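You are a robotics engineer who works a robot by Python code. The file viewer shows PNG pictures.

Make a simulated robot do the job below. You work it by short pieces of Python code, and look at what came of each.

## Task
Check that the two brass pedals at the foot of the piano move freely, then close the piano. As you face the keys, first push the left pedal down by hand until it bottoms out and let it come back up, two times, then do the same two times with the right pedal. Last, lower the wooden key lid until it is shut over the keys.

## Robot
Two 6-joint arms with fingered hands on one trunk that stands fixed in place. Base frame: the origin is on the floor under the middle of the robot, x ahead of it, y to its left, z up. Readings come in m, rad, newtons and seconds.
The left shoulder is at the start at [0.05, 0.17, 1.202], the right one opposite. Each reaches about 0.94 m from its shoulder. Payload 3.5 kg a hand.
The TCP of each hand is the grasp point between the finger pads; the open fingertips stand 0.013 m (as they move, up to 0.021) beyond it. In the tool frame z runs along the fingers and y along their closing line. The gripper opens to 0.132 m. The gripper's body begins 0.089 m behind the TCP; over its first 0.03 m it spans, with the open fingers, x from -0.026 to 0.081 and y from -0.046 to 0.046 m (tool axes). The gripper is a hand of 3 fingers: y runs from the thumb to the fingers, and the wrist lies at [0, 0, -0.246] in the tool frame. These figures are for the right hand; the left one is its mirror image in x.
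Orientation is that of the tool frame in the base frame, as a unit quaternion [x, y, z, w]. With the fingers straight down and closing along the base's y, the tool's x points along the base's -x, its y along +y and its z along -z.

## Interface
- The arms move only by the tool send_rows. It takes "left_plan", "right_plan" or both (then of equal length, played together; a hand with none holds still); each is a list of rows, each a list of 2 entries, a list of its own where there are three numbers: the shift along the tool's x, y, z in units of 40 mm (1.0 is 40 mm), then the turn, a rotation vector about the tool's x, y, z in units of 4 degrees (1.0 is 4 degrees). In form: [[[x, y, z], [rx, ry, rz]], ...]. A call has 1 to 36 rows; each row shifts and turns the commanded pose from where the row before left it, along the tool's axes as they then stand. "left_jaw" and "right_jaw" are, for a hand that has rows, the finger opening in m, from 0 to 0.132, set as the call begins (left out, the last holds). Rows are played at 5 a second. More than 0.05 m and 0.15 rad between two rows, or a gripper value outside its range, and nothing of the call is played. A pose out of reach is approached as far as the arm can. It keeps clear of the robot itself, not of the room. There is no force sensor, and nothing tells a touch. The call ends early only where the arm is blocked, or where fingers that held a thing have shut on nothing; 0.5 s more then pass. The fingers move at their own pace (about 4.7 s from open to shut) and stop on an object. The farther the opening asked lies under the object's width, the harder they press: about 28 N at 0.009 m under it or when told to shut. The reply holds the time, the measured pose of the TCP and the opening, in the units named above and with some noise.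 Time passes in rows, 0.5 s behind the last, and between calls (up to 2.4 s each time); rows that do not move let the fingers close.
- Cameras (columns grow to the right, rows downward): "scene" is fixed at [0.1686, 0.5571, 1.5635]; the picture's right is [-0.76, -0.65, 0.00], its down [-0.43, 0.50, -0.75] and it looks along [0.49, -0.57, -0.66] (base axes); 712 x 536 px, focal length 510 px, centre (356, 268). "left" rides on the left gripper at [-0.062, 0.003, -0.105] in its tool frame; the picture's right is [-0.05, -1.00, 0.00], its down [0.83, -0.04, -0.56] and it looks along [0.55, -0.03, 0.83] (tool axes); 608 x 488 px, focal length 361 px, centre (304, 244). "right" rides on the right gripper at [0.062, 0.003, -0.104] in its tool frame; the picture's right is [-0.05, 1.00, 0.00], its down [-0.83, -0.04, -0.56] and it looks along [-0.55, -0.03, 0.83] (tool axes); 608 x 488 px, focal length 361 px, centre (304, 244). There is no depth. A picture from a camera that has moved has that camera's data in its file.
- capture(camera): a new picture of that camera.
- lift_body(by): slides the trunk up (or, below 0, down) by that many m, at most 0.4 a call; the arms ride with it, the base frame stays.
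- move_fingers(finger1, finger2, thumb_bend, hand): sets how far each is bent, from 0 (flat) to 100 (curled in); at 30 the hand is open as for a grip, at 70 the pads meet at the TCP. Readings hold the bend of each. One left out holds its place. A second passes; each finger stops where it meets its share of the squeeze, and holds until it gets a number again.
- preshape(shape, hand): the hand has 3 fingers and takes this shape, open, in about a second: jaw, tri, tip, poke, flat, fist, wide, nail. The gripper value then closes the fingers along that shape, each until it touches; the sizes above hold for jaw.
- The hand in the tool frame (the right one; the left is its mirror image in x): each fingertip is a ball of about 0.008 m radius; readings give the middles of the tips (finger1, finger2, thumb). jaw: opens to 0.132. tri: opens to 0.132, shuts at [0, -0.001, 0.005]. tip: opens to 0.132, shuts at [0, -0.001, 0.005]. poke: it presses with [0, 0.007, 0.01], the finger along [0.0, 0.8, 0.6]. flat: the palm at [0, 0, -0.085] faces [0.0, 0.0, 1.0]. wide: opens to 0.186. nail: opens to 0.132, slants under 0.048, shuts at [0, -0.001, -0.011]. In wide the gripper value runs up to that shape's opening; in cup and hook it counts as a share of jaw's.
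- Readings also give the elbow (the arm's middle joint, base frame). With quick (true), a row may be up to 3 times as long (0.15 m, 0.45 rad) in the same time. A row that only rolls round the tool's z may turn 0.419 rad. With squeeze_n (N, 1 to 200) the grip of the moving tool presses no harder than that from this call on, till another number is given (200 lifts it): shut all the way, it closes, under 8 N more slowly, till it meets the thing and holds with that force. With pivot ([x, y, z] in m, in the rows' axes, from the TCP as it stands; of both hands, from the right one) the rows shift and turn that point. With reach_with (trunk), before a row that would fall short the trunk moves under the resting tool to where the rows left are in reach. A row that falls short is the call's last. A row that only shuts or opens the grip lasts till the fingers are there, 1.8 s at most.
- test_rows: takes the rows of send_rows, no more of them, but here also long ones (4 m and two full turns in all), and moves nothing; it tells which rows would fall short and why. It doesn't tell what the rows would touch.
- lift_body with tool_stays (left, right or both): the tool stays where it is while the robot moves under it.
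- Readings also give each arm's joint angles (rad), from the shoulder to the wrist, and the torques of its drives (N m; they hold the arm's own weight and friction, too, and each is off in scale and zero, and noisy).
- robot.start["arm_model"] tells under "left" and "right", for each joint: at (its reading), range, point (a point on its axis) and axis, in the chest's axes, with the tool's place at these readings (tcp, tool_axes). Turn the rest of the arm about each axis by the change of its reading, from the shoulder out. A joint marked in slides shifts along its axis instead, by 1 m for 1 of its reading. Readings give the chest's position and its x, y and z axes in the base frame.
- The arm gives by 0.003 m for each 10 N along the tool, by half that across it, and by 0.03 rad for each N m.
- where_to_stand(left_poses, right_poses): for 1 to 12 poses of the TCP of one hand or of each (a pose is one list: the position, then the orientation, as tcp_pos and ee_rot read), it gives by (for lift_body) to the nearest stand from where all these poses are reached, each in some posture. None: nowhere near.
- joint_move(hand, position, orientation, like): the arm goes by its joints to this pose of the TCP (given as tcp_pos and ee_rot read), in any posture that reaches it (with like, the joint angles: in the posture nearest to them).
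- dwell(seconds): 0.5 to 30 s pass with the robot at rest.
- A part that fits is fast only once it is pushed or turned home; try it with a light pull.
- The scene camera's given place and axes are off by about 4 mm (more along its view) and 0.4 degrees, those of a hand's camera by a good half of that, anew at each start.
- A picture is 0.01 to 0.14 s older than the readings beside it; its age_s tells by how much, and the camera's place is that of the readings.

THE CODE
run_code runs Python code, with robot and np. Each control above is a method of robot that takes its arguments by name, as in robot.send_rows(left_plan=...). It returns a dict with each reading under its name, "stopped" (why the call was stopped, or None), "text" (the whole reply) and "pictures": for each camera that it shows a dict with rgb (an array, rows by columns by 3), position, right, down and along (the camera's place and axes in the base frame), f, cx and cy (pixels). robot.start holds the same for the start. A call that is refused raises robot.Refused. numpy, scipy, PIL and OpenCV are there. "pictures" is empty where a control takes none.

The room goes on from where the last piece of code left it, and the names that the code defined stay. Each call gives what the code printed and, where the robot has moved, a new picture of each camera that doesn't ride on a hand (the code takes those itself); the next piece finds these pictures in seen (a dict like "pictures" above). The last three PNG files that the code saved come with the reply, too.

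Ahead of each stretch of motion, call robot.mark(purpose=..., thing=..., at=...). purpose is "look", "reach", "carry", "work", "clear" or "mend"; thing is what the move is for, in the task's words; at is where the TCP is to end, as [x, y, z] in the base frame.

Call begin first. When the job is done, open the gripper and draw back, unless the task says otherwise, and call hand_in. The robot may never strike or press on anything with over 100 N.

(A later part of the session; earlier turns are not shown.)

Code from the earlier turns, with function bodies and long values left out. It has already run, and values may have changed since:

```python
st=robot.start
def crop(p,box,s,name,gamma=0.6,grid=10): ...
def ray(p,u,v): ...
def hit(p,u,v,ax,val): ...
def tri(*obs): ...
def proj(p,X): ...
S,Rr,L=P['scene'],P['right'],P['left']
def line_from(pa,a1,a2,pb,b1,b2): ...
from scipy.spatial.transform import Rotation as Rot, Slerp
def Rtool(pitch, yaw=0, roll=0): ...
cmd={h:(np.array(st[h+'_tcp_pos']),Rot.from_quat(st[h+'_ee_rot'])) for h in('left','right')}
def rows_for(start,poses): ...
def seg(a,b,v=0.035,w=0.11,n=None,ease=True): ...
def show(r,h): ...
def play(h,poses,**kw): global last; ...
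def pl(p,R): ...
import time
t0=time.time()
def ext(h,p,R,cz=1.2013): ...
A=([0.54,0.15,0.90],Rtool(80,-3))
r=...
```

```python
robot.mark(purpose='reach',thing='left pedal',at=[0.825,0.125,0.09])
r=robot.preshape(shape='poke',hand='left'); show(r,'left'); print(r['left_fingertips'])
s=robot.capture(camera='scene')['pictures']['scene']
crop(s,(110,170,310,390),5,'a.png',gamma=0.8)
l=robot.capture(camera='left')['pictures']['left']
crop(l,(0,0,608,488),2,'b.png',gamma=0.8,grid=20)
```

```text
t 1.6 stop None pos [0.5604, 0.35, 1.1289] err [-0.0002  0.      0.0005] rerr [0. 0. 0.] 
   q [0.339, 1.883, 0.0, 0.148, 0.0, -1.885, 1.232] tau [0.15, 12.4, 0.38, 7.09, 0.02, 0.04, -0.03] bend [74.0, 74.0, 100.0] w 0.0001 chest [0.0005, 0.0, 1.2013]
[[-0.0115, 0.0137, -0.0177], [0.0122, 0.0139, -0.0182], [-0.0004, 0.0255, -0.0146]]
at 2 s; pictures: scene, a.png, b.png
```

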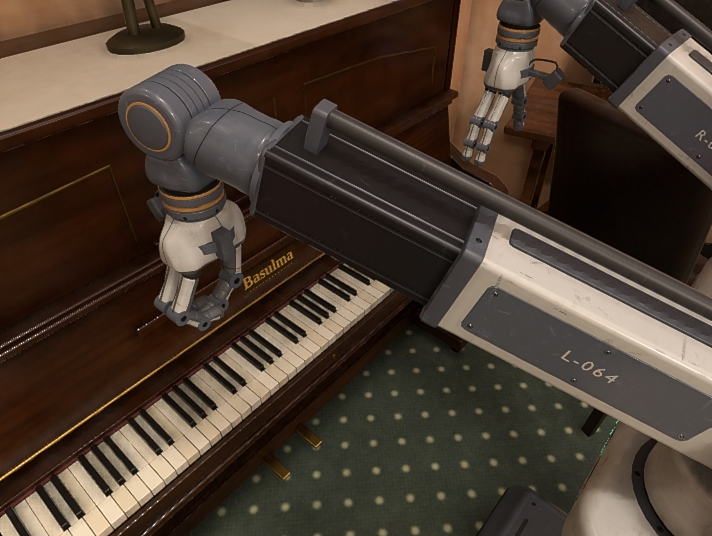

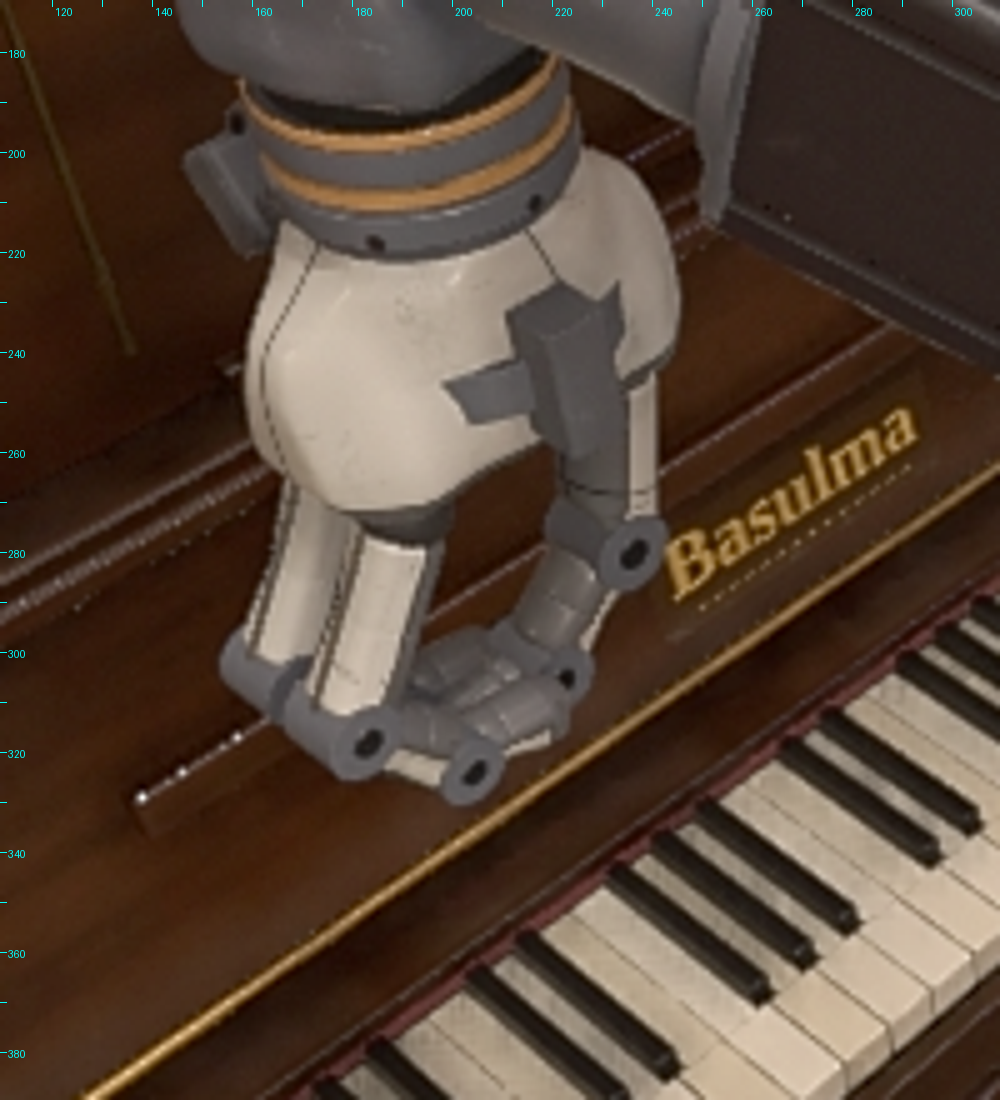

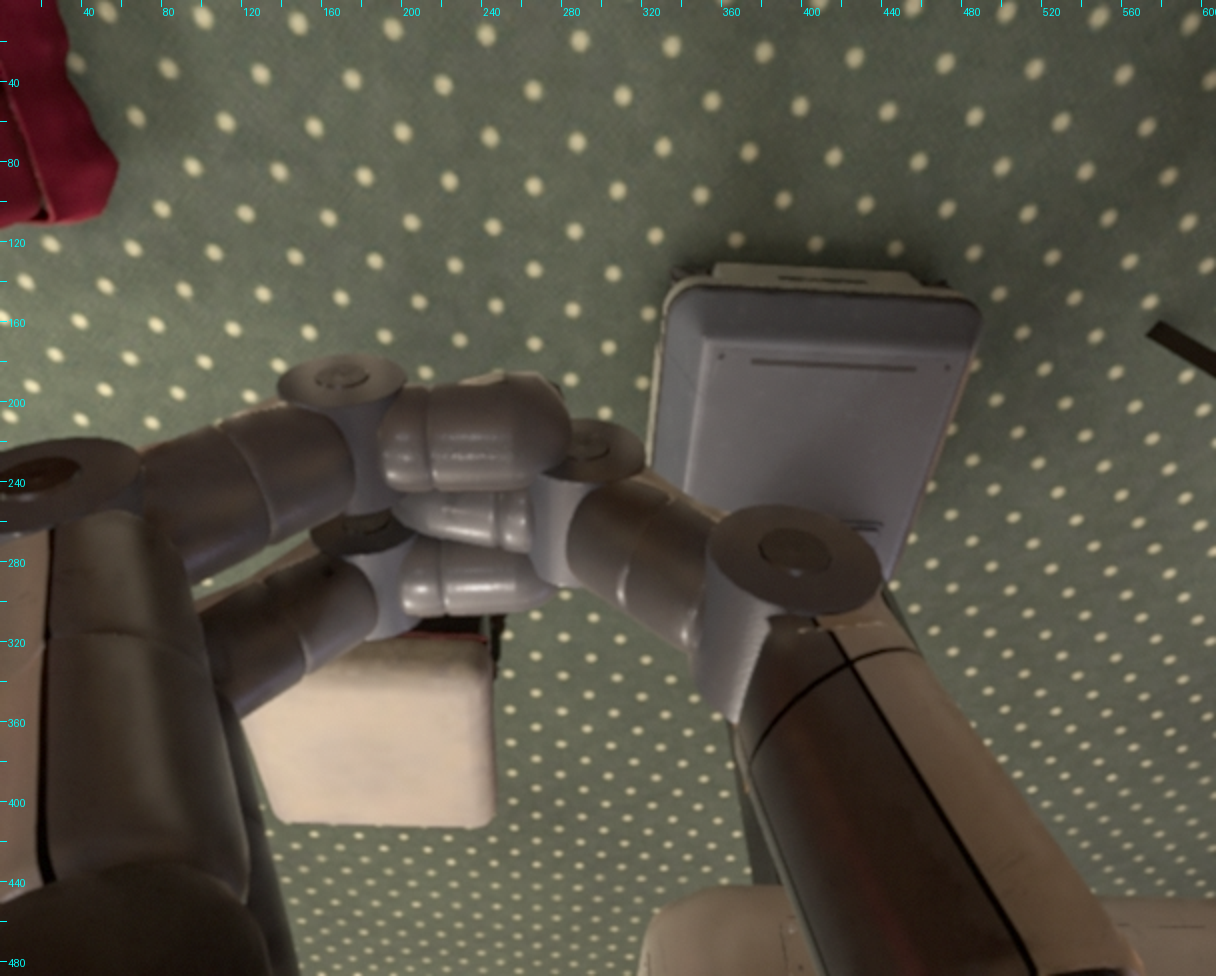

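```python
r=robot.capture(camera='left'); print(r['text'])
print(robot.test_rows(left_plan=[[[0,0,0],[0,0,0]]])['text'])
crop(r['pictures']['left'],(0,0,608,488),1,'b.png',gamma=0.8,grid=20)
```

```text
taken
every row is in reach
left fingertips at the last pose, as now bent (base frame): [[0.572, 0.363, 1.148], [0.548, 0.363, 1.148], [0.56, 0.374, 1.144]]
at 2 s; pictures: scene, b.png
```

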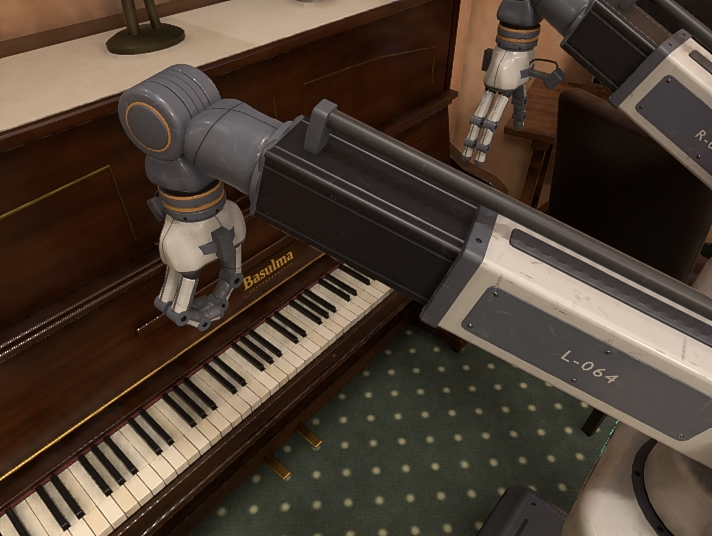

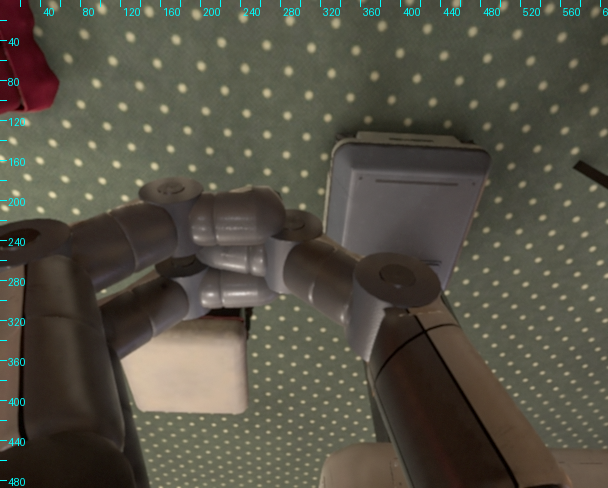

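```python
robot.mark(purpose='mend',thing='left hand shape for the pedals',at=list(cmd['left'][0]))
r=robot.preshape(shape='jaw',hand='left'); print(r['left_bend'],r['left_fingertips'])
A=(np.array([0.53,0.14,0.85]),Rtool(78,-3))
ps=seg(cmd['left'],A,v=0.04)
t=robot.test_rows(left_plan=rows_for(cmd['left'],ps))['text'];print(len(ps),t)
if t.startswith('every'):
    robot.mark(purpose='reach',thing='left pedal',at=[0.825,0.12,0.10])
    r=play('left',ps,left_jaw=0.0); print(r['left_fingertips'])
    L1=robot.capture(camera='left')['pictures']['left'];S1=robot.capture(camera='scene')['pictures']['scene']
    crop(L1,(0,0,608,488),2,'b.png',gamma=0.8,grid=20)
    crop(S1,(0,0,712,536),2,'a.png',gamma=0.6,grid=20)
```

```text
[29.0, 29.0, 27.0] [[-0.0118, 0.0749, 0.006], [0.012, 0.0748, 0.006], [0.001, -0.0707, 0.0066]]
11 every row is in reach
left fingertips at the last pose, as now bent (base frame): [[0.547, 0.214, 0.848], [0.523, 0.215, 0.843], [0.528, 0.069, 0.844]]
t 6.0 stop None pos [0.531, 0.1412, 0.8484] err [ 0.001   0.0012 -0.0016] rerr [-0.12  0.06 -0.24] 
   q [-0.059, 1.319, 0.0, 0.024, 0.002, -1.108, 1.574] tau [0.03, 10.15, 0.41, -5.67, 0.03, 0.2, -0.02] bend [54.0, 53.0, 50.0] w 0.0597 chest [0.0003, -0.0003, 1.2013]
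[[-0.0121, 0.0337, 0.006], [0.0116, 0.0364, 0.0055], [-0.0002, -0.0424, 0.0037]]
at 6 s; pictures: scene, b.png, a.png
```

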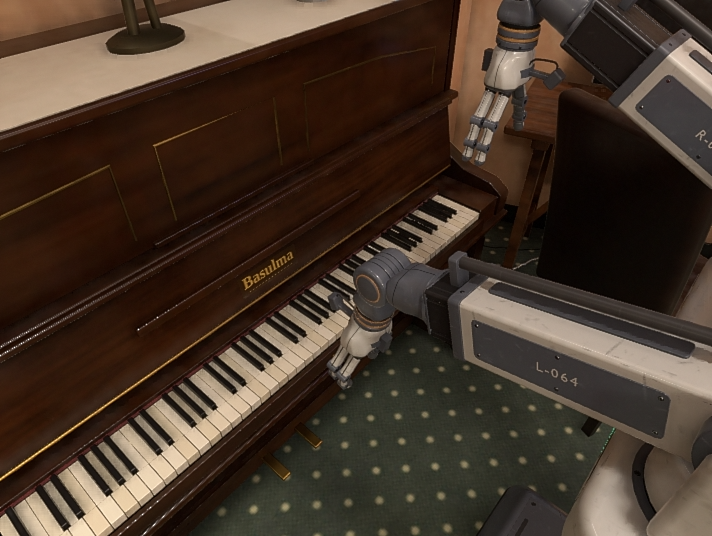

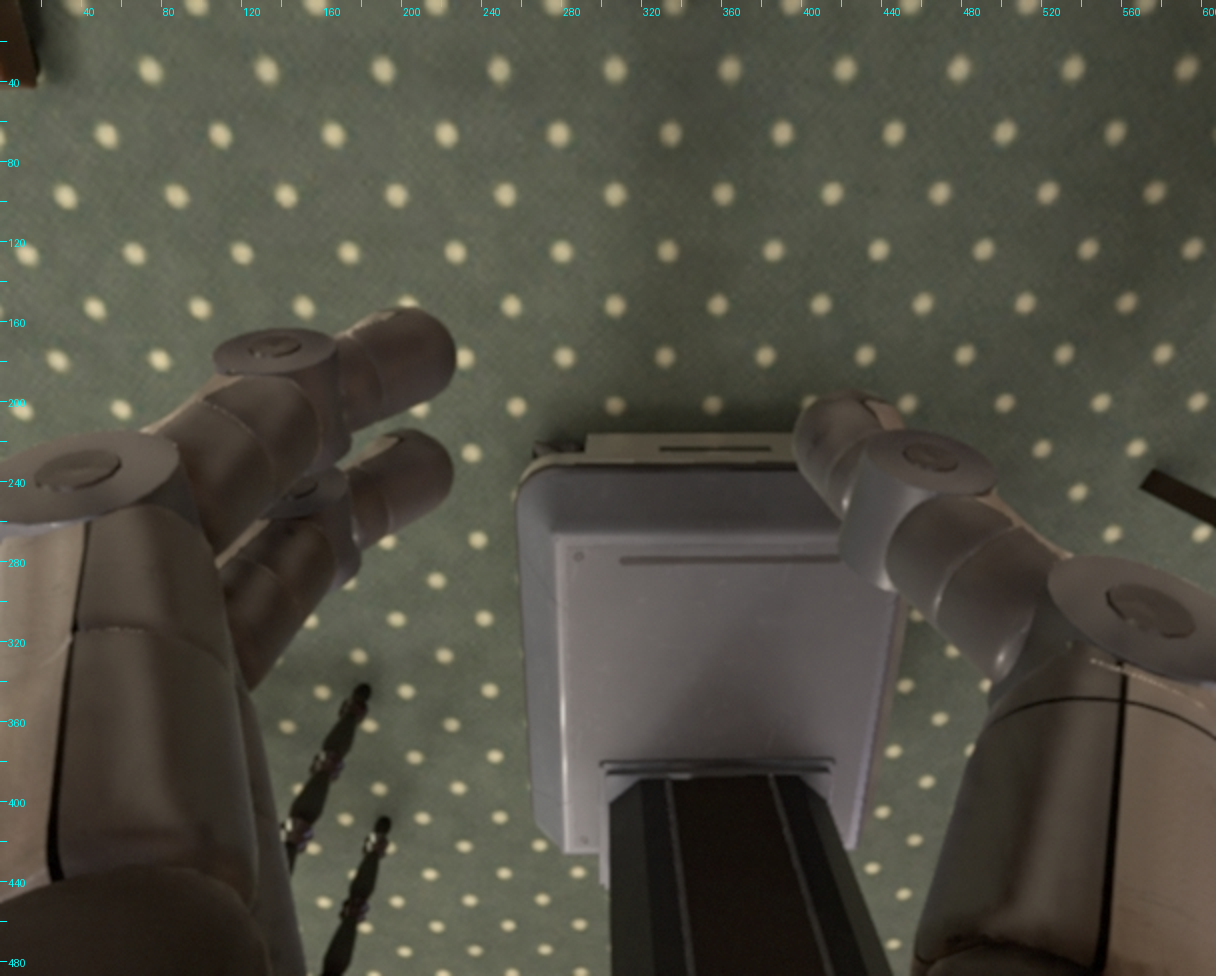

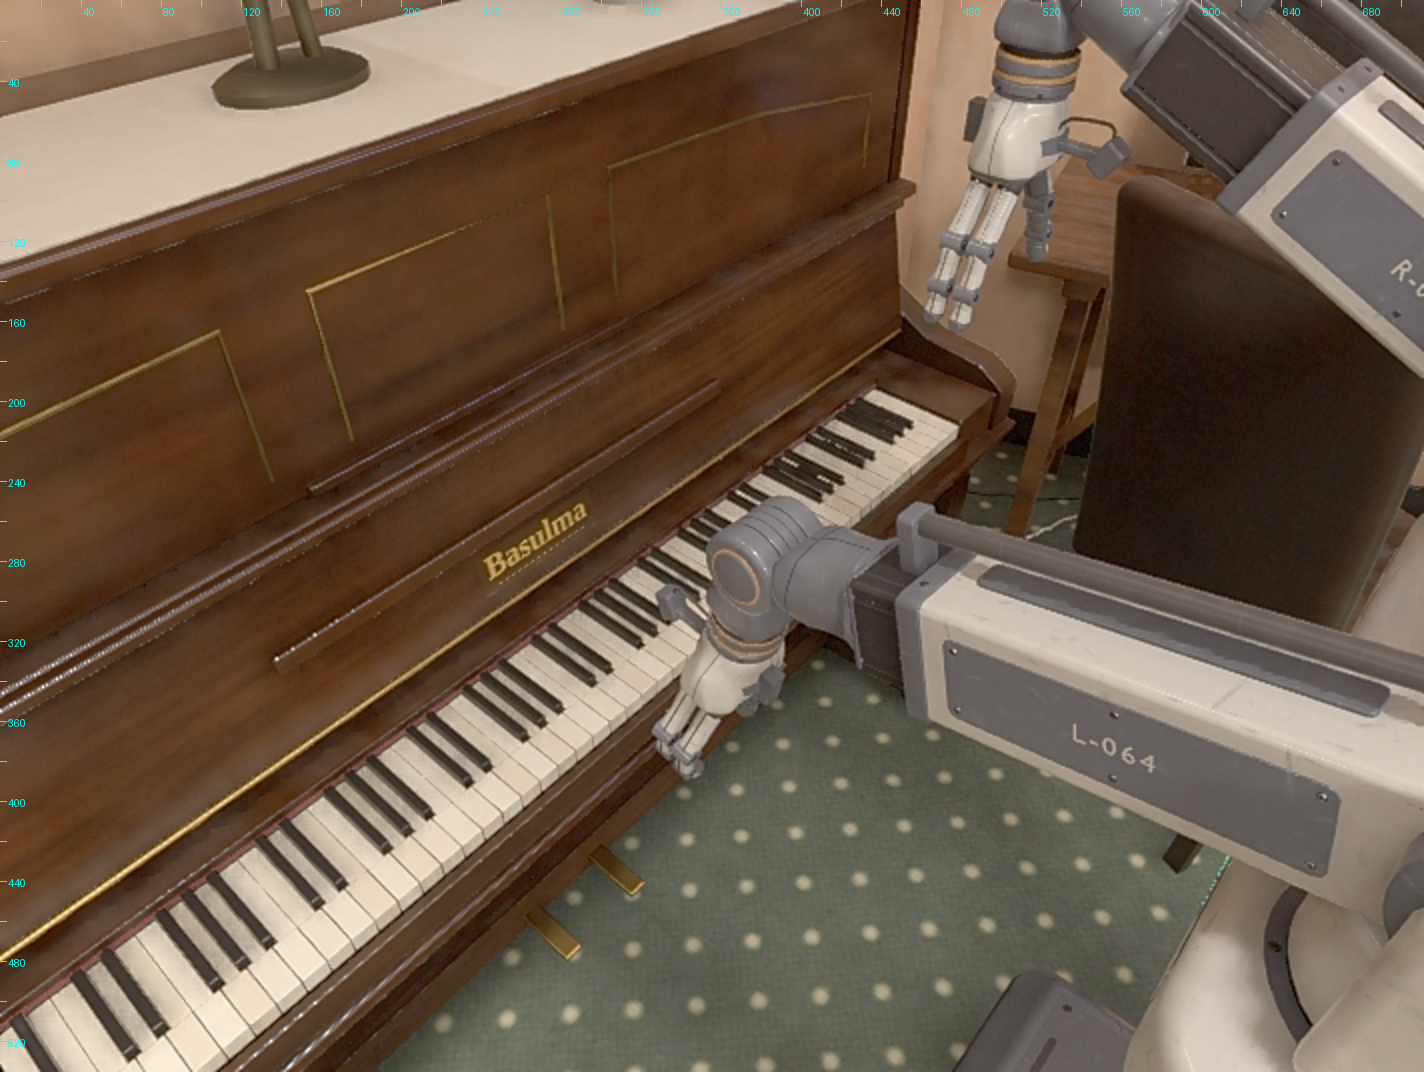

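```python
def cap(c): return robot.capture(camera=c)['pictures'][c]
def lift(by,**kw):
    global last
    z0=last['chest position'][2]
    r=robot.lift_body(by=by,**kw);dz=r['chest position'][2]-z0;last=r
    for h in cmd:
        if kw.get('tool_stays') not in (h,'both'): cmd[h]=(cmd[h][0]+[0,0,dz],cmd[h][1])
        show(r,h)
    print(r['trunk travel left (down, up)']);return r
robot.mark(purpose='reach',thing='left pedal',at=[0.825,0.12,0.10])
r=lift(-0.288)
R2=cap('right');L2=cap('left');S2=cap('scene')
crop(R2,(0,0,608,488),2,'b.png',gamma=0.7,grid=20)
crop(S1,(380,60,530,250),6,'a.png',gamma=0.5)
crop(L2,(0,0,608,488),1,'c.png',gamma=0.7,grid=20)
print(r['left_fingertips'])
```

```text
t 10.5 stop None pos [0.5307, 0.1419, 0.5621] err [ 0.0007  0.0019 -0.0015] rerr [-0.12  0.06 -0.24] 
   q [-0.061, 1.314, 0.0, 0.024, 0.002, -1.105, 1.574] tau [-0.02, 10.31, 0.31, -5.7, 0.04, 0.15, -0.01] bend [72.0, 72.0, 71.0] w 0.0 chest [0.0008, 0.0006, 0.9149]
t 10.5 stop None pos [0.5013, -0.1794, 0.8796] err [-0.0004 -0.0012  0.    ] rerr [0. 0. 0.] 
   q [0.021, 2.007, 0.0, 0.077, 0.0, -2.007, -1.592] tau [0.7, 9.62, 0.13, 6.98, -0.09, 0.12, 0.01] bend [30.0, 30.0, 30.0] w 0.1319 chest [0.0008, 0.0006, 0.9149]
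[-0.399, 0.311]
[[-0.0114, 0.0015, 0.0054], [0.0115, 0.0008, 0.0052], [0.0005, -0.0072, 0.0035]]
at 11 s; pictures: scene, b.png, a.png, c.png
```

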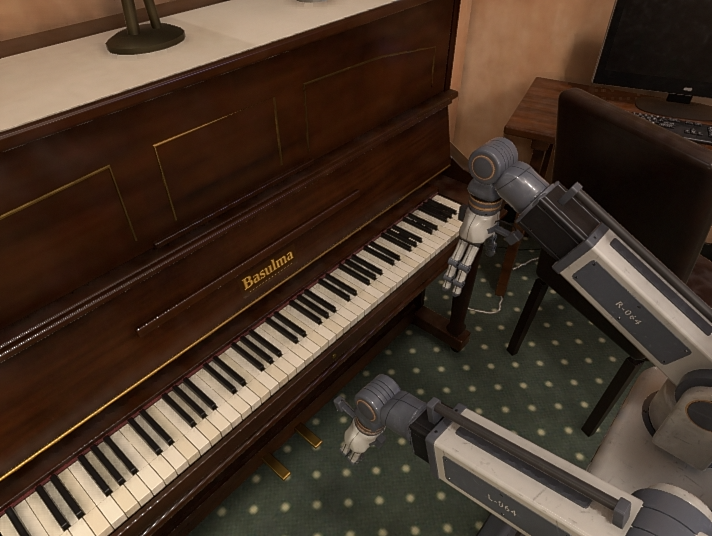

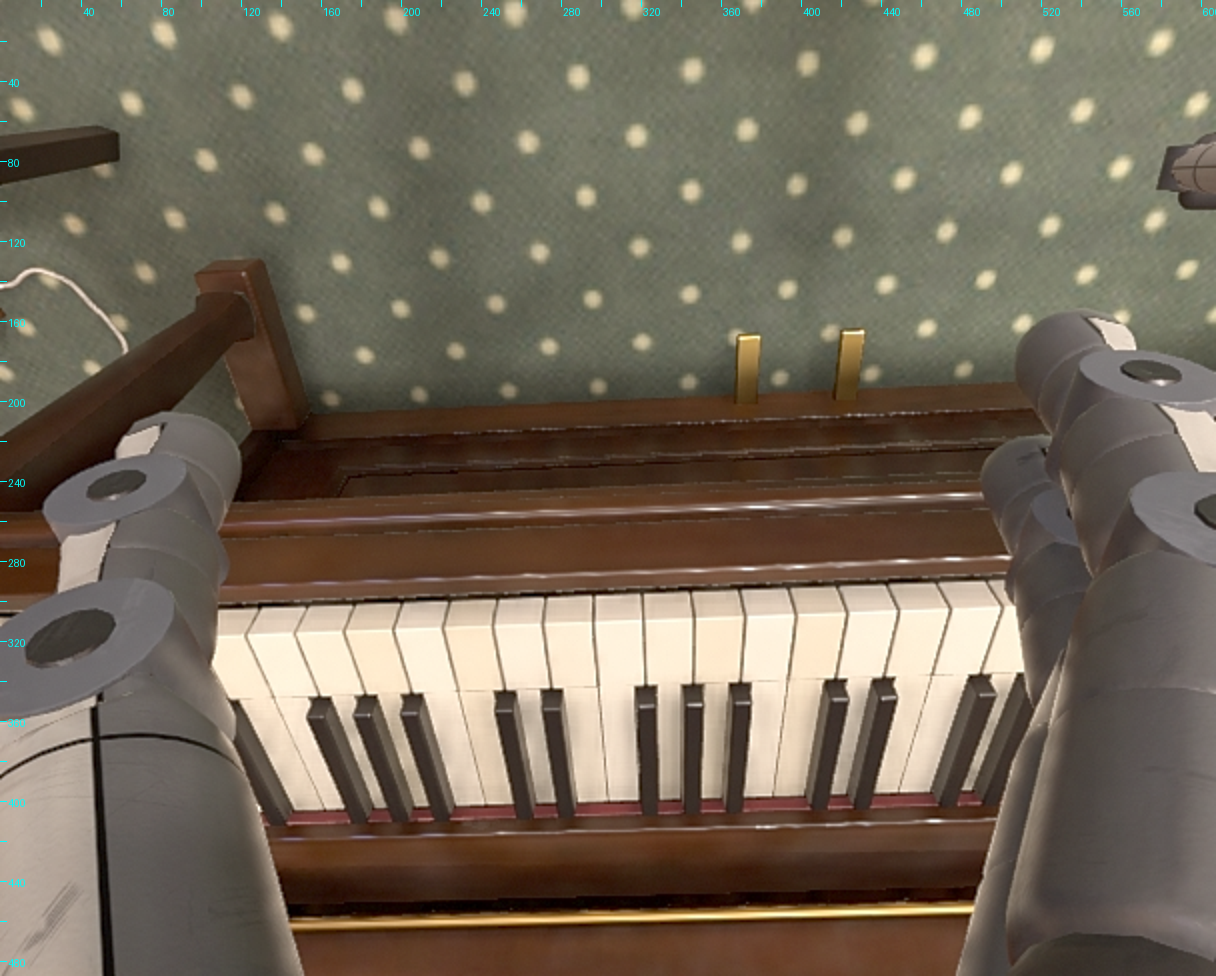

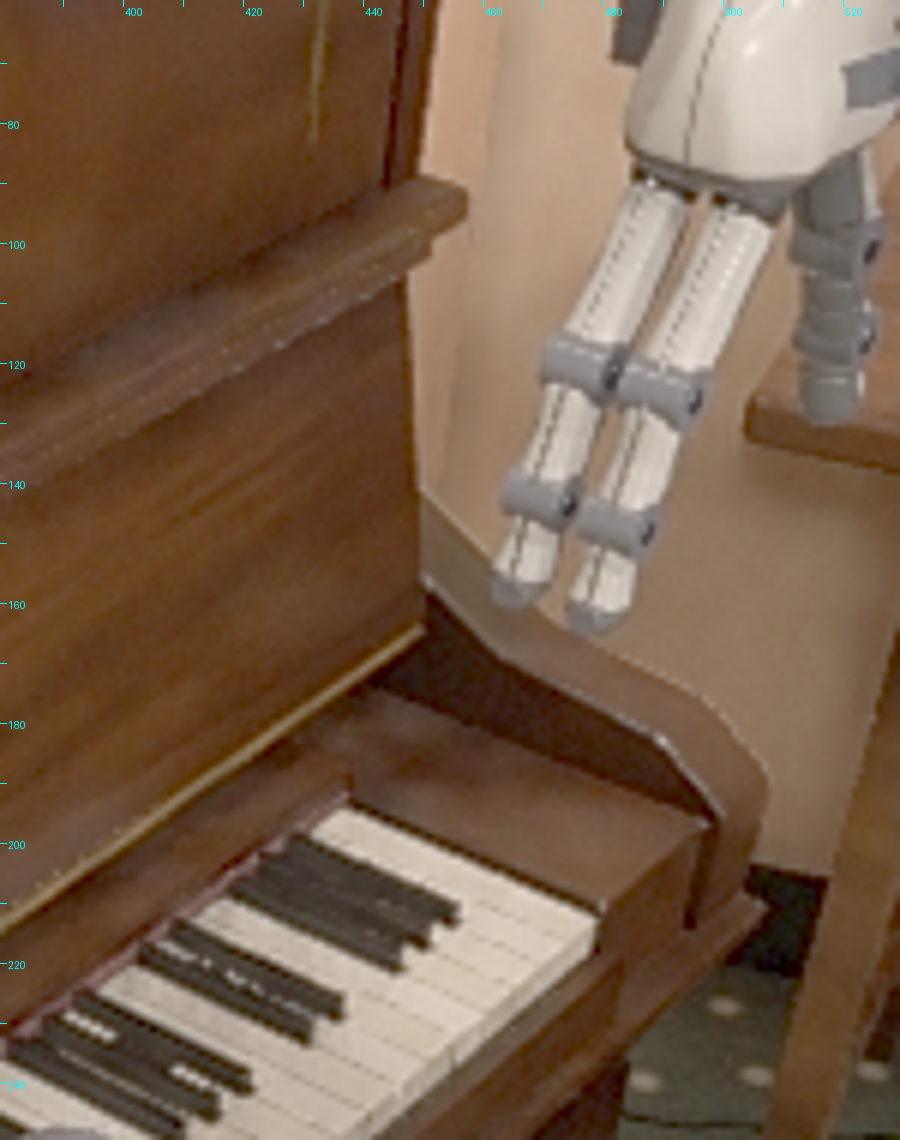

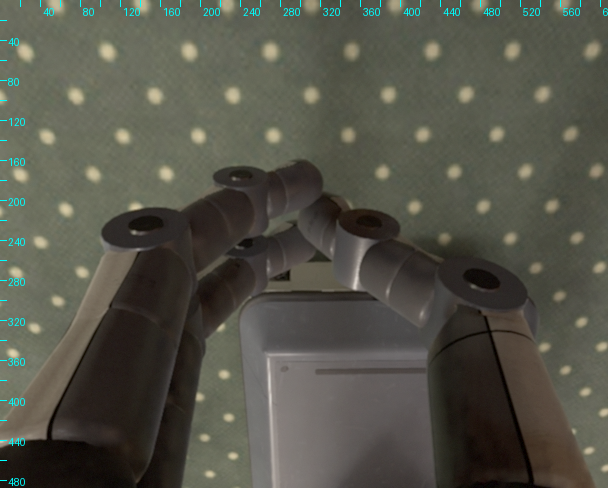

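```python
r=lift(-0.399)
R3=cap('right');L3=cap('left');S3=cap('scene')
crop(R3,(0,0,608,488),2,'b.png',gamma=0.7,grid=20)
crop(R2,(350,150,450,220),10,'a.png',gamma=0.8)
print(r['left_fingertips'])
```

```text
t 16.2 stop None pos [0.5306, 0.1405, 0.1633] err [0.0006 0.0005 0.0001] rerr [-0.12  0.06 -0.24] 
   q [-0.061, 1.319, 0.0, 0.024, 0.002, -1.108, 1.574] tau [0.08, 9.55, 0.4, -5.43, 0.05, 0.3, -0.04] bend [72.0, 72.0, 71.0] w 0.0 chest [-0.0002, -0.0007, 0.5145]
t 16.2 stop None pos [0.5, -0.1794, 0.4804] err [-0.0017 -0.0012  0.0012] rerr [0. 0. 0.] 
   q [0.021, 2.011, 0.0, 0.077, 0.0, -2.011, -1.592] tau [1.08, 9.76, -0.06, 6.99, -0.07, 0.1, -0.02] bend [30.0, 30.0, 30.0] w 0.1319 chest [-0.0002, -0.0007, 0.5145]
[0.0, 0.71]
[[-0.0114, 0.0015, 0.0054], [0.0115, 0.0008, 0.0052], [0.0003, -0.006, 0.0031]]
at 16 s; pictures: scene, b.png, a.png
```

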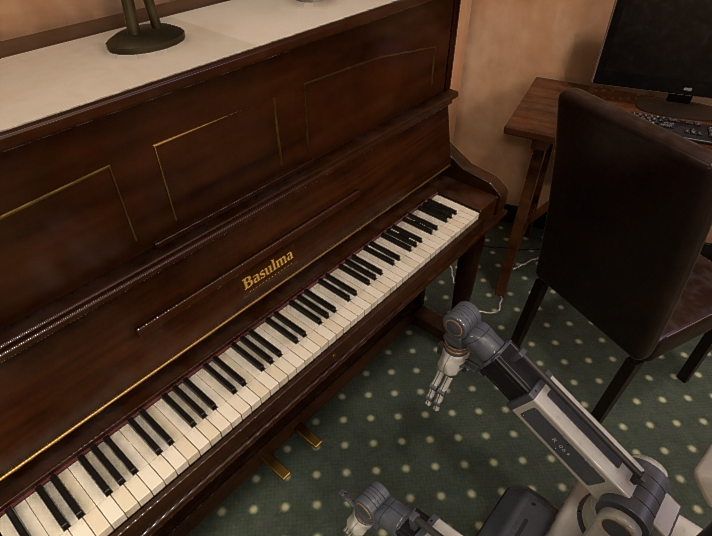

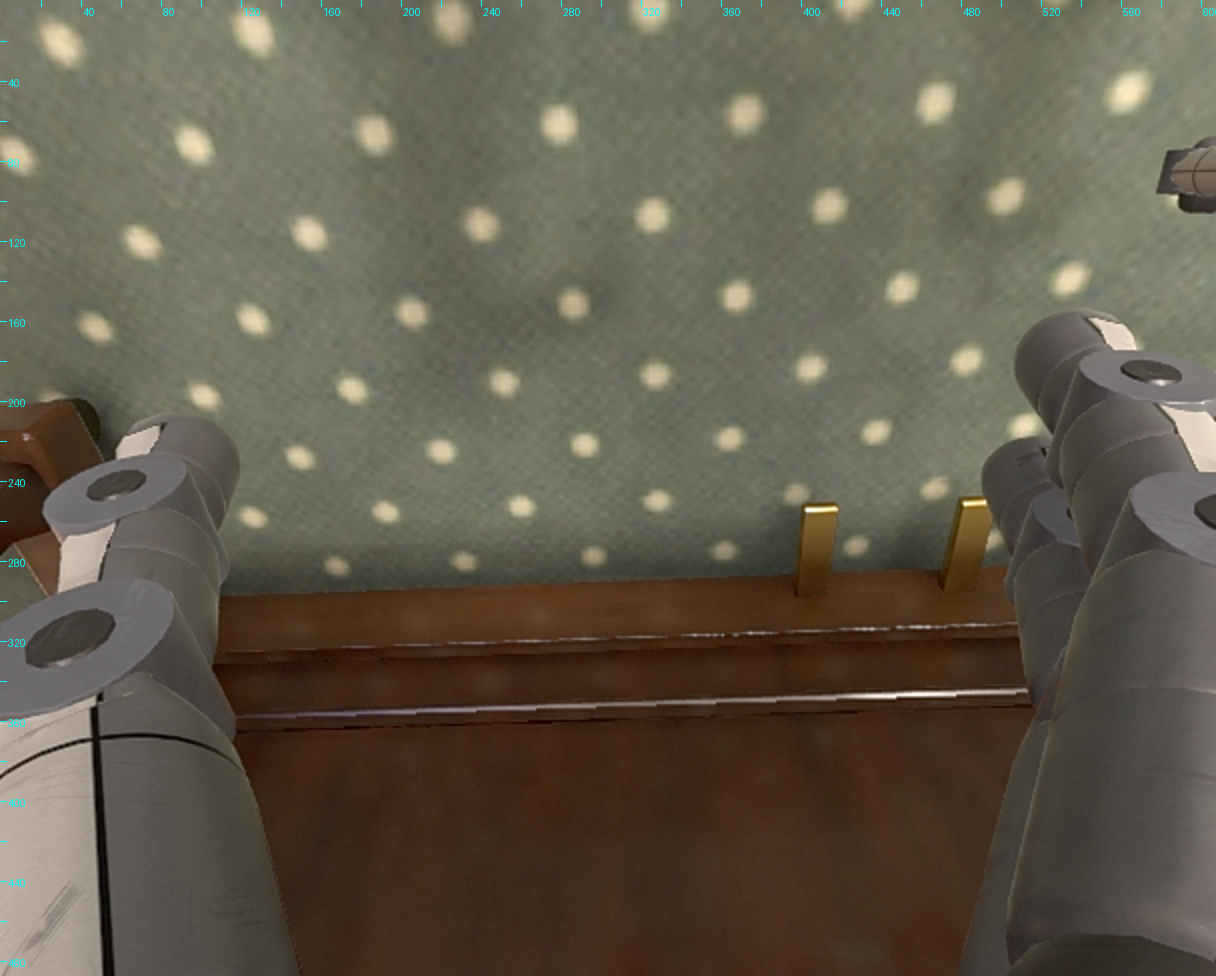

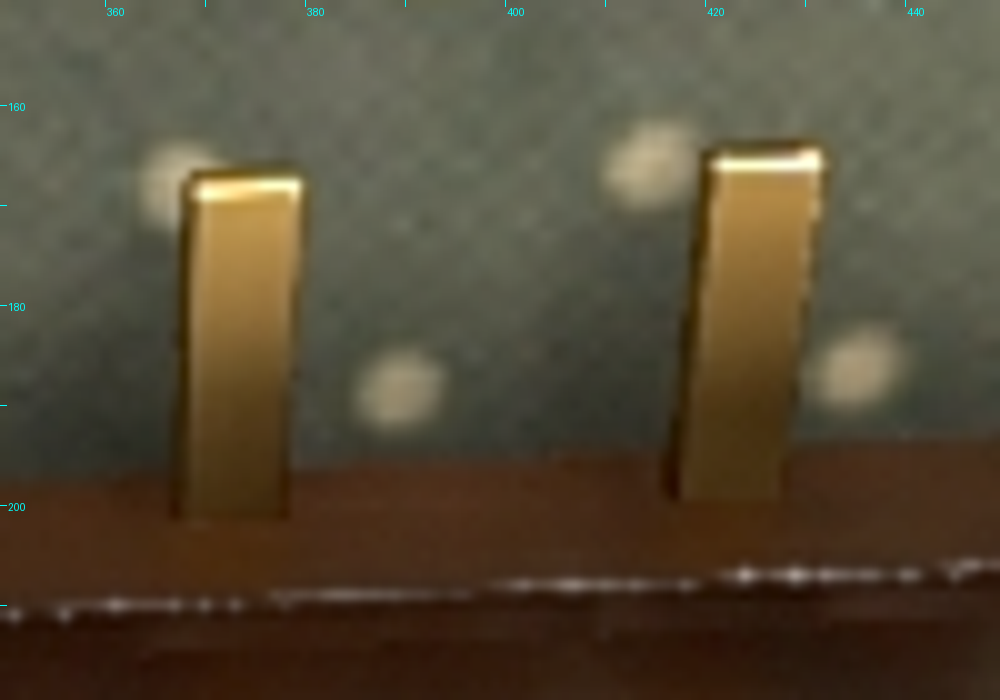

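```python
import cv2
from scipy import ndimage as ndi
from scipy.optimize import least_squares
def dots(p):
    im=p['rgb'].astype(float);g=im.mean(2);gs=ndi.gaussian_filter(g,0.8)
    bg=cv2.medianBlur(p['rgb'],41).astype(float);bgg=bg.mean(2)
    m=(gs>bgg*1.45+6)
    lab,n=ndi.label(m);out=[]
    for i,sl in enumerate(ndi.find_objects(lab)):
        h=sl[0].stop-sl[0].start;w=sl[1].stop-sl[1].start
        if h<4 or w<4 or h>36 or w>36 or max(h/w,w/h)>1.8: continue
        if sl[0].start<5 or sl[1].start<5 or sl[0].stop>g.shape[0]-5 or sl[1].stop>g.shape[1]-5: continue
        s2=(slice(sl[0].start-5,sl[0].stop+5),slice(sl[1].start-5,sl[1].stop+5));mm=lab[s2]==i+1
        if mm.sum()<0.6*h*w: continue
        ring=ndi.binary_dilation(mm,iterations=4)&~ndi.binary_dilation(mm,iterations=2)
        c=im[s2][ring]
        if (c[:,1]>c[:,0]-1).mean()<0.85 or c.mean(1).std()>0.2*c.mean(): continue
        cy,cx=ndi.center_of_mass((gs-bgg)[s2]*mm);out.append((cx+s2[1].start,cy+s2[0].start))
    return np.array(out)
views=[('scene',S3),('scene',S),('right',Rr),('right',R2),('right',R3),('left',L),('left',L1),('left',L2)]
D=[dots(p) for c,p in views];print([len(d) for d in D])
ci={'scene':0,'right':1,'left':2}
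def corr(p,c,x=None):
    x=CAL if x is None else x
    k=x[5+7*ci[c]:12+7*ci[c]];M=np.array([p['right'],p['down'],p['along']]).T;M2=M@Rot.from_rotvec(k[:3]).as_matrix()
    q=dict(p);q.update(right=M2[:,0],down=M2[:,1],along=M2[:,2],position=p['position']+M@k[3:6],k1=k[6],cx=p['cx']-0.5,cy=p['cy']-0.5);return q
def projN(p,X):
    d=np.atleast_2d(X)-p['position'];z=d@p['along'];a=d@p['right']/z;b=d@p['down']/z;s=1+p.get('k1',0)*(a*a+b*b)
    return np.c_[p['cx']+p['f']*a*s,p['cy']+p['f']*b*s]
def ray(p,u,v):
    a0=(u-p['cx'])/p['f'];b0=(v-p['cy'])/p['f'];a,b=a0,b0
    for _ in range(8): s=1+p.get('k1',0)*(a*a+b*b);a,b=a0/s,b0/s
    d=np.array(p['along'])+np.array(p['right'])*a+np.array(p['down'])*b
    return np.array(p['position']),d/np.linalg.norm(d)
def lat(x,ij):
    c,s=np.cos(x[3]),np.sin(x[3]);q=ij*x[2];return np.c_[x[0]+c*q[:,0]-s*q[:,1],x[1]+s*q[:,0]+c*q[:,1],np.full(len(q),x[4])]
def calib(x):
  for it in range(3):
    IJ=[]
    for (c,p),d in zip(views,D):
        q=corr(p,c,x);X=np.array([hit(q,u,v,2,0) for u,v in d]);IJ.append(np.round((X[:,:2]-x[:2])/x[2]))
    def res(x):
        o=[(projN(corr(p,c,x),lat(x,ij))-d).ravel() for (c,p),d,ij in zip(views,D,IJ)]
        k=x[5:].reshape(3,7)
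        return np.concatenate(o+[(k[:,:3]/0.007).ravel(),(k[:,3:6]/0.001).ravel(),k[:,6]/0.05,[x[4]/0.001]])
    s=least_squares(res,x,loss='soft_l1');x=s.x
  print('med',np.median(abs(s.fun)),'lat',x[:5]);print(x[5:].reshape(3,7));return x
CAL=calib(np.r_[0.7796,0.048,0.0678,0,0,np.zeros(21)])
cS,cR1,cR2,cR3=corr(S3,'scene'),corr(Rr,'right'),corr(R2,'right'),corr(R3,'right')
print('L tip',tri((cS,286.3,475.2),(cR1,401.7,132.8),(cR2,425.8,165.5),(cR3,486,250)))
print('R tip',tri((cS,318.3,443.3),(cR1,360,134.6),(cR2,374.2,168.2),(cR3,410,254)))
print('L root',tri((cS,266,455),(cR2,422.3,199.2),(cR3,479,295)))
print('R root',tri((cS,297.3,424.5),(cR2,372.6,201.2),(cR3,405.5,298)))
crop(R3,(385,235,505,310),9,'a.png',gamma=0.8)
```

```text
[45, 45, 45, 24, 4, 161, 99, 42]
med 0.15904970188204004 lat [ 0.7795  0.0496  0.0674 -0.0107 -0.0006]
[[-0.0024 -0.0017  0.0064 -0.0003  0.     -0.0001 -0.0027]
 [-0.0036 -0.007   0.0057  0.0003 -0.0028 -0.0001  0.0048]
 [-0.0001 -0.0028  0.0083  0.0003 -0.0002  0.0001  0.0009]]
L tip (array([0.8259, 0.1288, 0.0515]), [0.0011, 0.0022, 0.0013, 0.0019])
R tip (array([ 0.8217, -0.0104,  0.0583]), [0.0007, 0.0016, 0.0018, 0.0009])
L root (array([0.9188, 0.1275, 0.0666]), [0.0021, 0.0022, 0.0002])
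R root (array([ 0.9184, -0.0114,  0.0669]), [0.0003, 0.0009, 0.0008])
at 16 s; pictures: a.png
```

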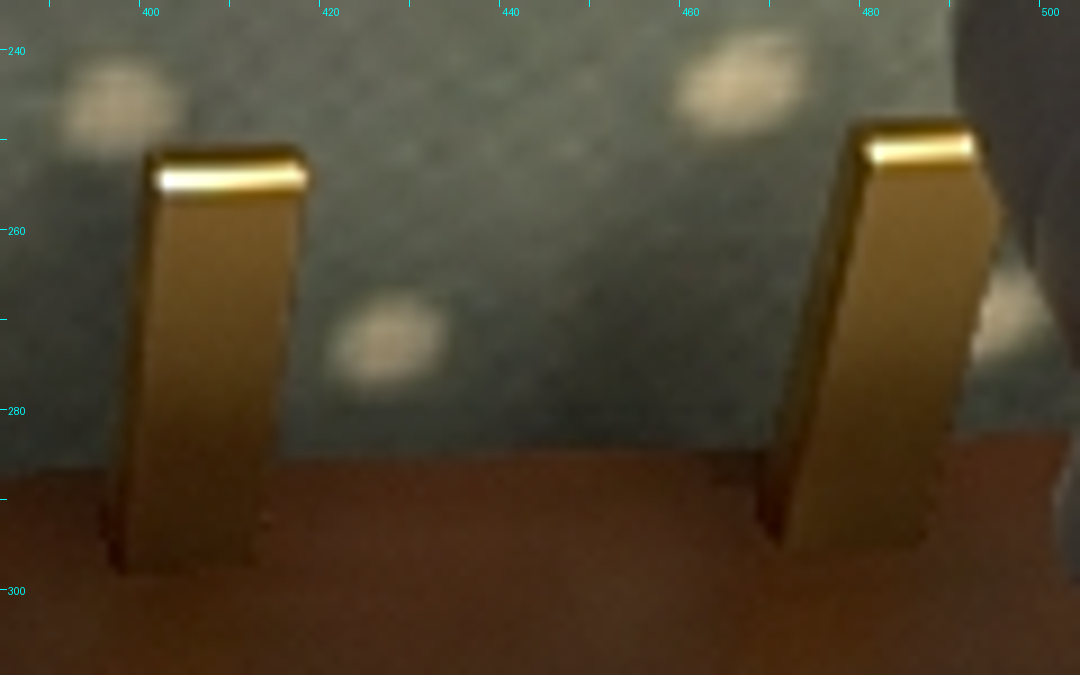

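```python
print('L tip',tri((cS,286.3,475.2),(cR1,401.7,132.8),(cR2,425.8,165.5),(cR3,489,251)))
B=(np.array([0.842,0.128,0.108]),Rtool(40,-3))
ps=seg(cmd['left'],B,v=0.035)
t=robot.test_rows(left_plan=rows_for(cmd['left'],ps))['text'];print(len(ps),t)
if t.startswith('every'):
    robot.mark(purpose='reach',thing='left pedal',at=list(B[0]))
    r=play('left',ps); print(r['left_fingertips'])
    R4=cap('right');L4=cap('left');S4=cap('scene')
    crop(L4,(0,0,608,488),2,'a.png',gamma=0.7,grid=20)
    crop(R4,(380,180,560,320),6,'b.png',gamma=0.7)
```

```text
L tip (array([0.8242, 0.1291, 0.0562]), [0.0005, 0.0011, 0.0015, 0.0007])
12 every row is in reach
left fingertips at the last pose, as now bent (base frame): [[0.854, 0.13, 0.114], [0.839, 0.131, 0.096], [0.845, 0.122, 0.106]]
t 19.5 stop None pos [0.8437, 0.1289, 0.1097] err [0.0017 0.0009 0.0017] rerr [ 0.12 -0.06 -0.23] 
   q [-0.051, 1.182, 0.0, 0.232, 0.01, -0.305, 1.555] tau [0.11, 15.02, 0.41, -9.09, 0.05, 0.67, -0.03] bend [72.0, 72.0, 71.0] w 0.0 chest [-0.0001, -0.0007, 0.5145]
[[-0.0114, 0.0015, 0.0054], [0.0115, 0.0008, 0.0052], [0.0003, -0.006, 0.0031]]
at 20 s; pictures: scene, a.png, b.png
```

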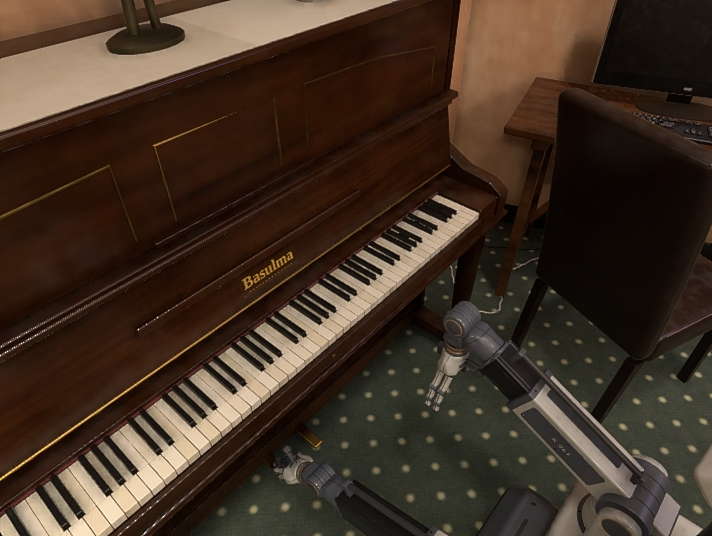

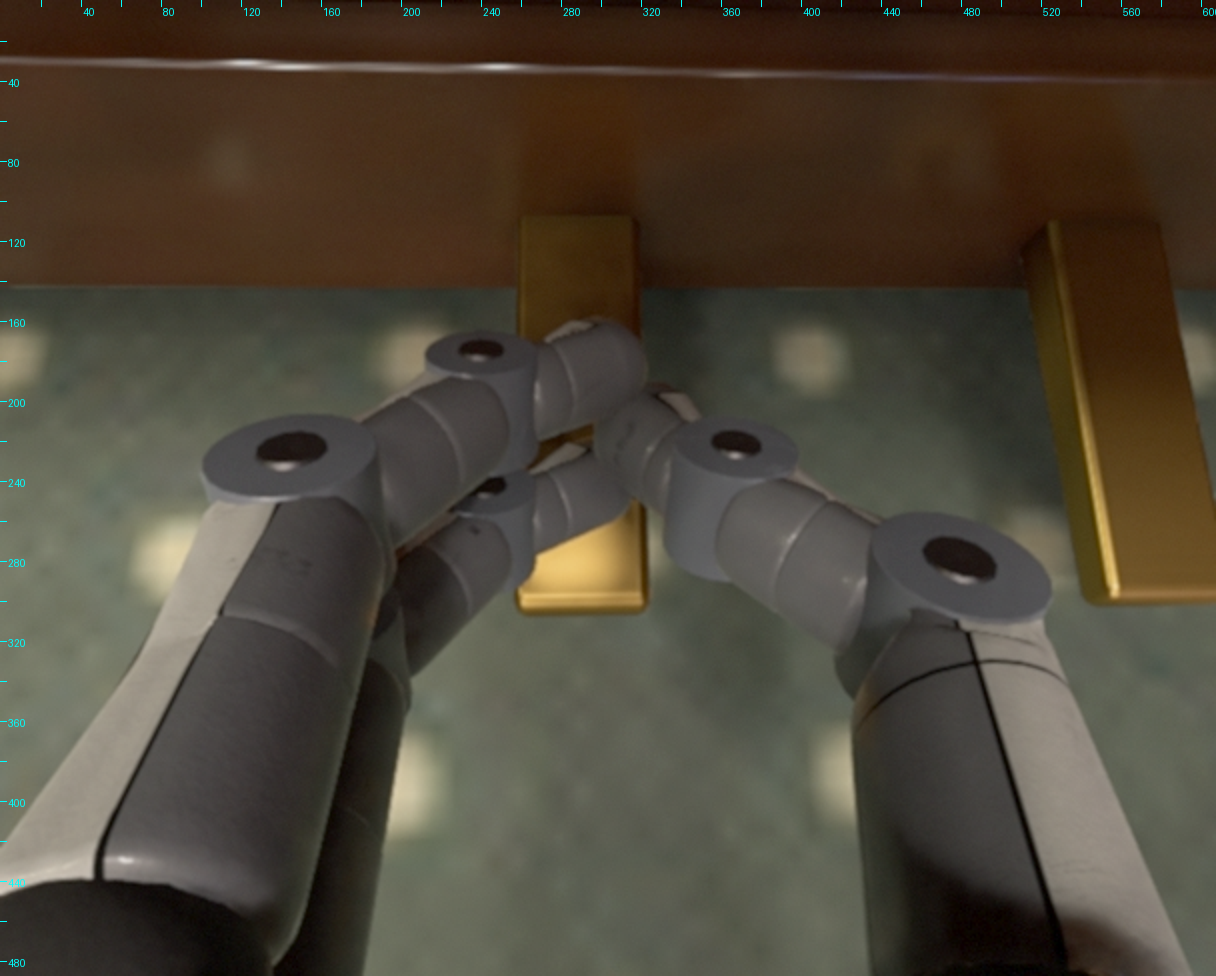

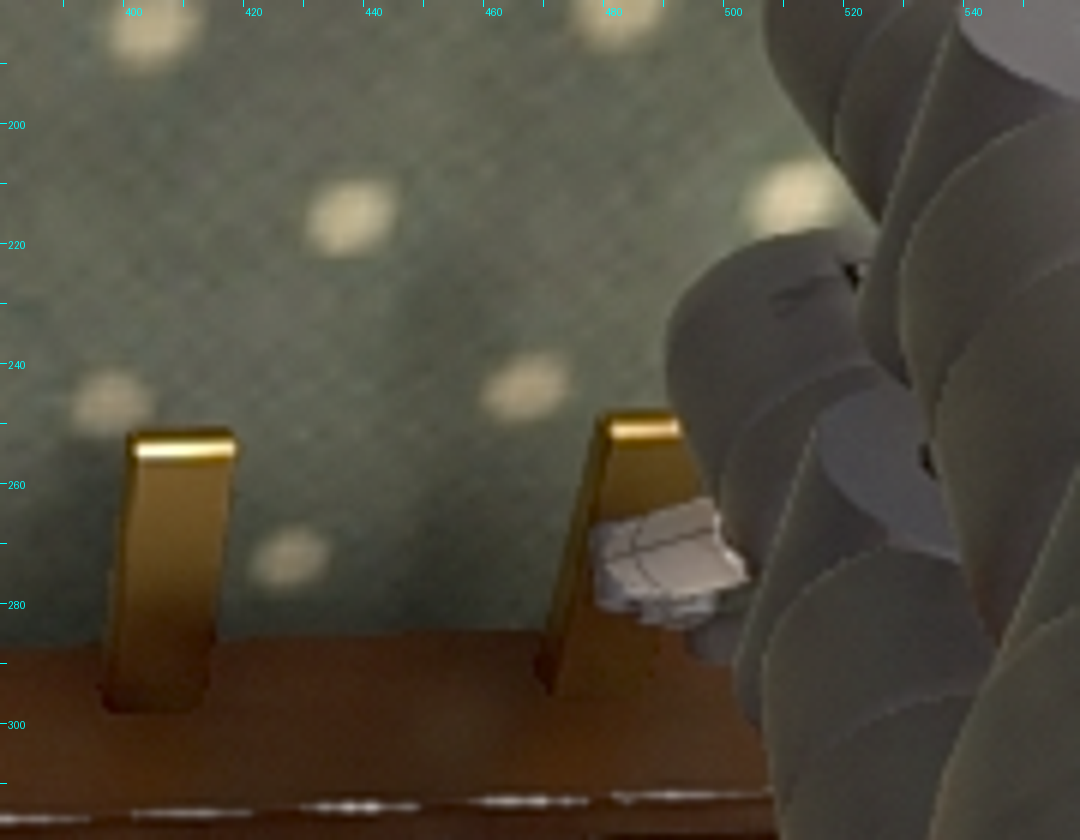

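```python
cL4=corr(L4,'left')
print('L tip',tri((cL4,290.5,303),(cR3,489,251)))
print('L root',tri((cL4,289,108),(cR3,479,295.5)))
print('R root',tri((cL4,551,111),(cR3,405.5,298)))
print('R tip corner',tri((cL4,554,297),(cR3,418,254)))
for z in (0.055,0.06,0.065):
    print(z,hit(cL4,258,305,2,z),hit(cL4,324,305,2,z),hit(cL4,260,108,2,z),hit(cL4,318,108,2,z),hit(cL4,523,110,2,z),hit(cL4,579,112,2,z))
print('base',hit(cL4,400,144,2,0))
def tips(r,h='left'): return np.array(r[h+'_tcp_pos'])+Rot.from_quat(r[h+'_ee_rot']).apply(r[h+'_fingertips'])
print(tips(last),projN(cL4,tips(last)))
```

```text
L tip (array([0.8241, 0.1324, 0.0539]), [0.002, 0.002])
L root (array([0.9263, 0.1324, 0.0589]), [0.0007, 0.0007])
R root (array([ 0.9222, -0.009 ,  0.0612]), [0.001, 0.001])
R tip corner (array([0.8236, 0.0061, 0.0535]), [0.0013, 0.0013])
0.055 [0.8221 0.1488 0.055 ] [0.8213 0.1183 0.055 ] [0.9285 0.1484 0.055 ] [0.9283 0.1167 0.055 ] [0.9263 0.0021 0.055 ] [ 0.9248 -0.0297  0.055 ]
0.06 [0.8215 0.1484 0.06  ] [0.8207 0.1187 0.06  ] [0.9247 0.1479 0.06  ] [0.9245 0.1172 0.06  ] [0.9226 0.0061 0.06  ] [ 0.9212 -0.0248  0.06  ]
0.065 [0.8209 0.1479 0.065 ] [0.8201 0.1192 0.065 ] [0.921  0.1475 0.065 ] [0.9208 0.1177 0.065 ] [0.9189 0.01   0.065 ] [ 0.9175 -0.02    0.065 ]
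base [0.9393 0.0541 0.    ]
[[0.8552 0.1297 0.115 ]
 [0.8404 0.1299 0.0975]
 [0.8455 0.1228 0.1075]] [[300.4103 181.0198]
 [299.907  239.5132]
 [320.8983 216.2532]]
at 20 s; pictures: none, as the robot has not moved
```

```python
RP=Rtool(40,-3)
robot.mark(purpose='work',thing='left pedal',at=[0.842,0.131,0.05])
r=play('left',seg(cmd['left'],(np.array([0.842,0.131,0.058]),RP),n=6)); print(r['left_fingertips'],tips(r)[1])
R5=cap('right');L5=cap('left')
crop(L5,(0,0,608,488),2,'a.png',gamma=0.7,grid=20)
crop(R5,(380,200,520,320),6,'b.png',gamma=0.7)
```

```text
t 21.2 stop None pos [0.8428, 0.134, 0.0701] err [0.0008 0.003  0.0121] rerr [ 0.2  -0.98 -0.19] 
   q [-0.044, 1.124, 0.0, 0.25, 0.03, -0.237, 1.532] tau [-2.04, -1.62, 0.39, 1.01, 0.23, -3.14, -0.06] bend [72.0, 74.0, 71.0] w 0.0 chest [-0.0006, 0.0003, 0.5152]
[[-0.0114, 0.0015, 0.0054], [0.0121, -0.0001, 0.0019], [-0.0002, -0.007, 0.003]] [0.8367 0.1343 0.0595]
at 21 s; pictures: scene, a.png, b.png
```

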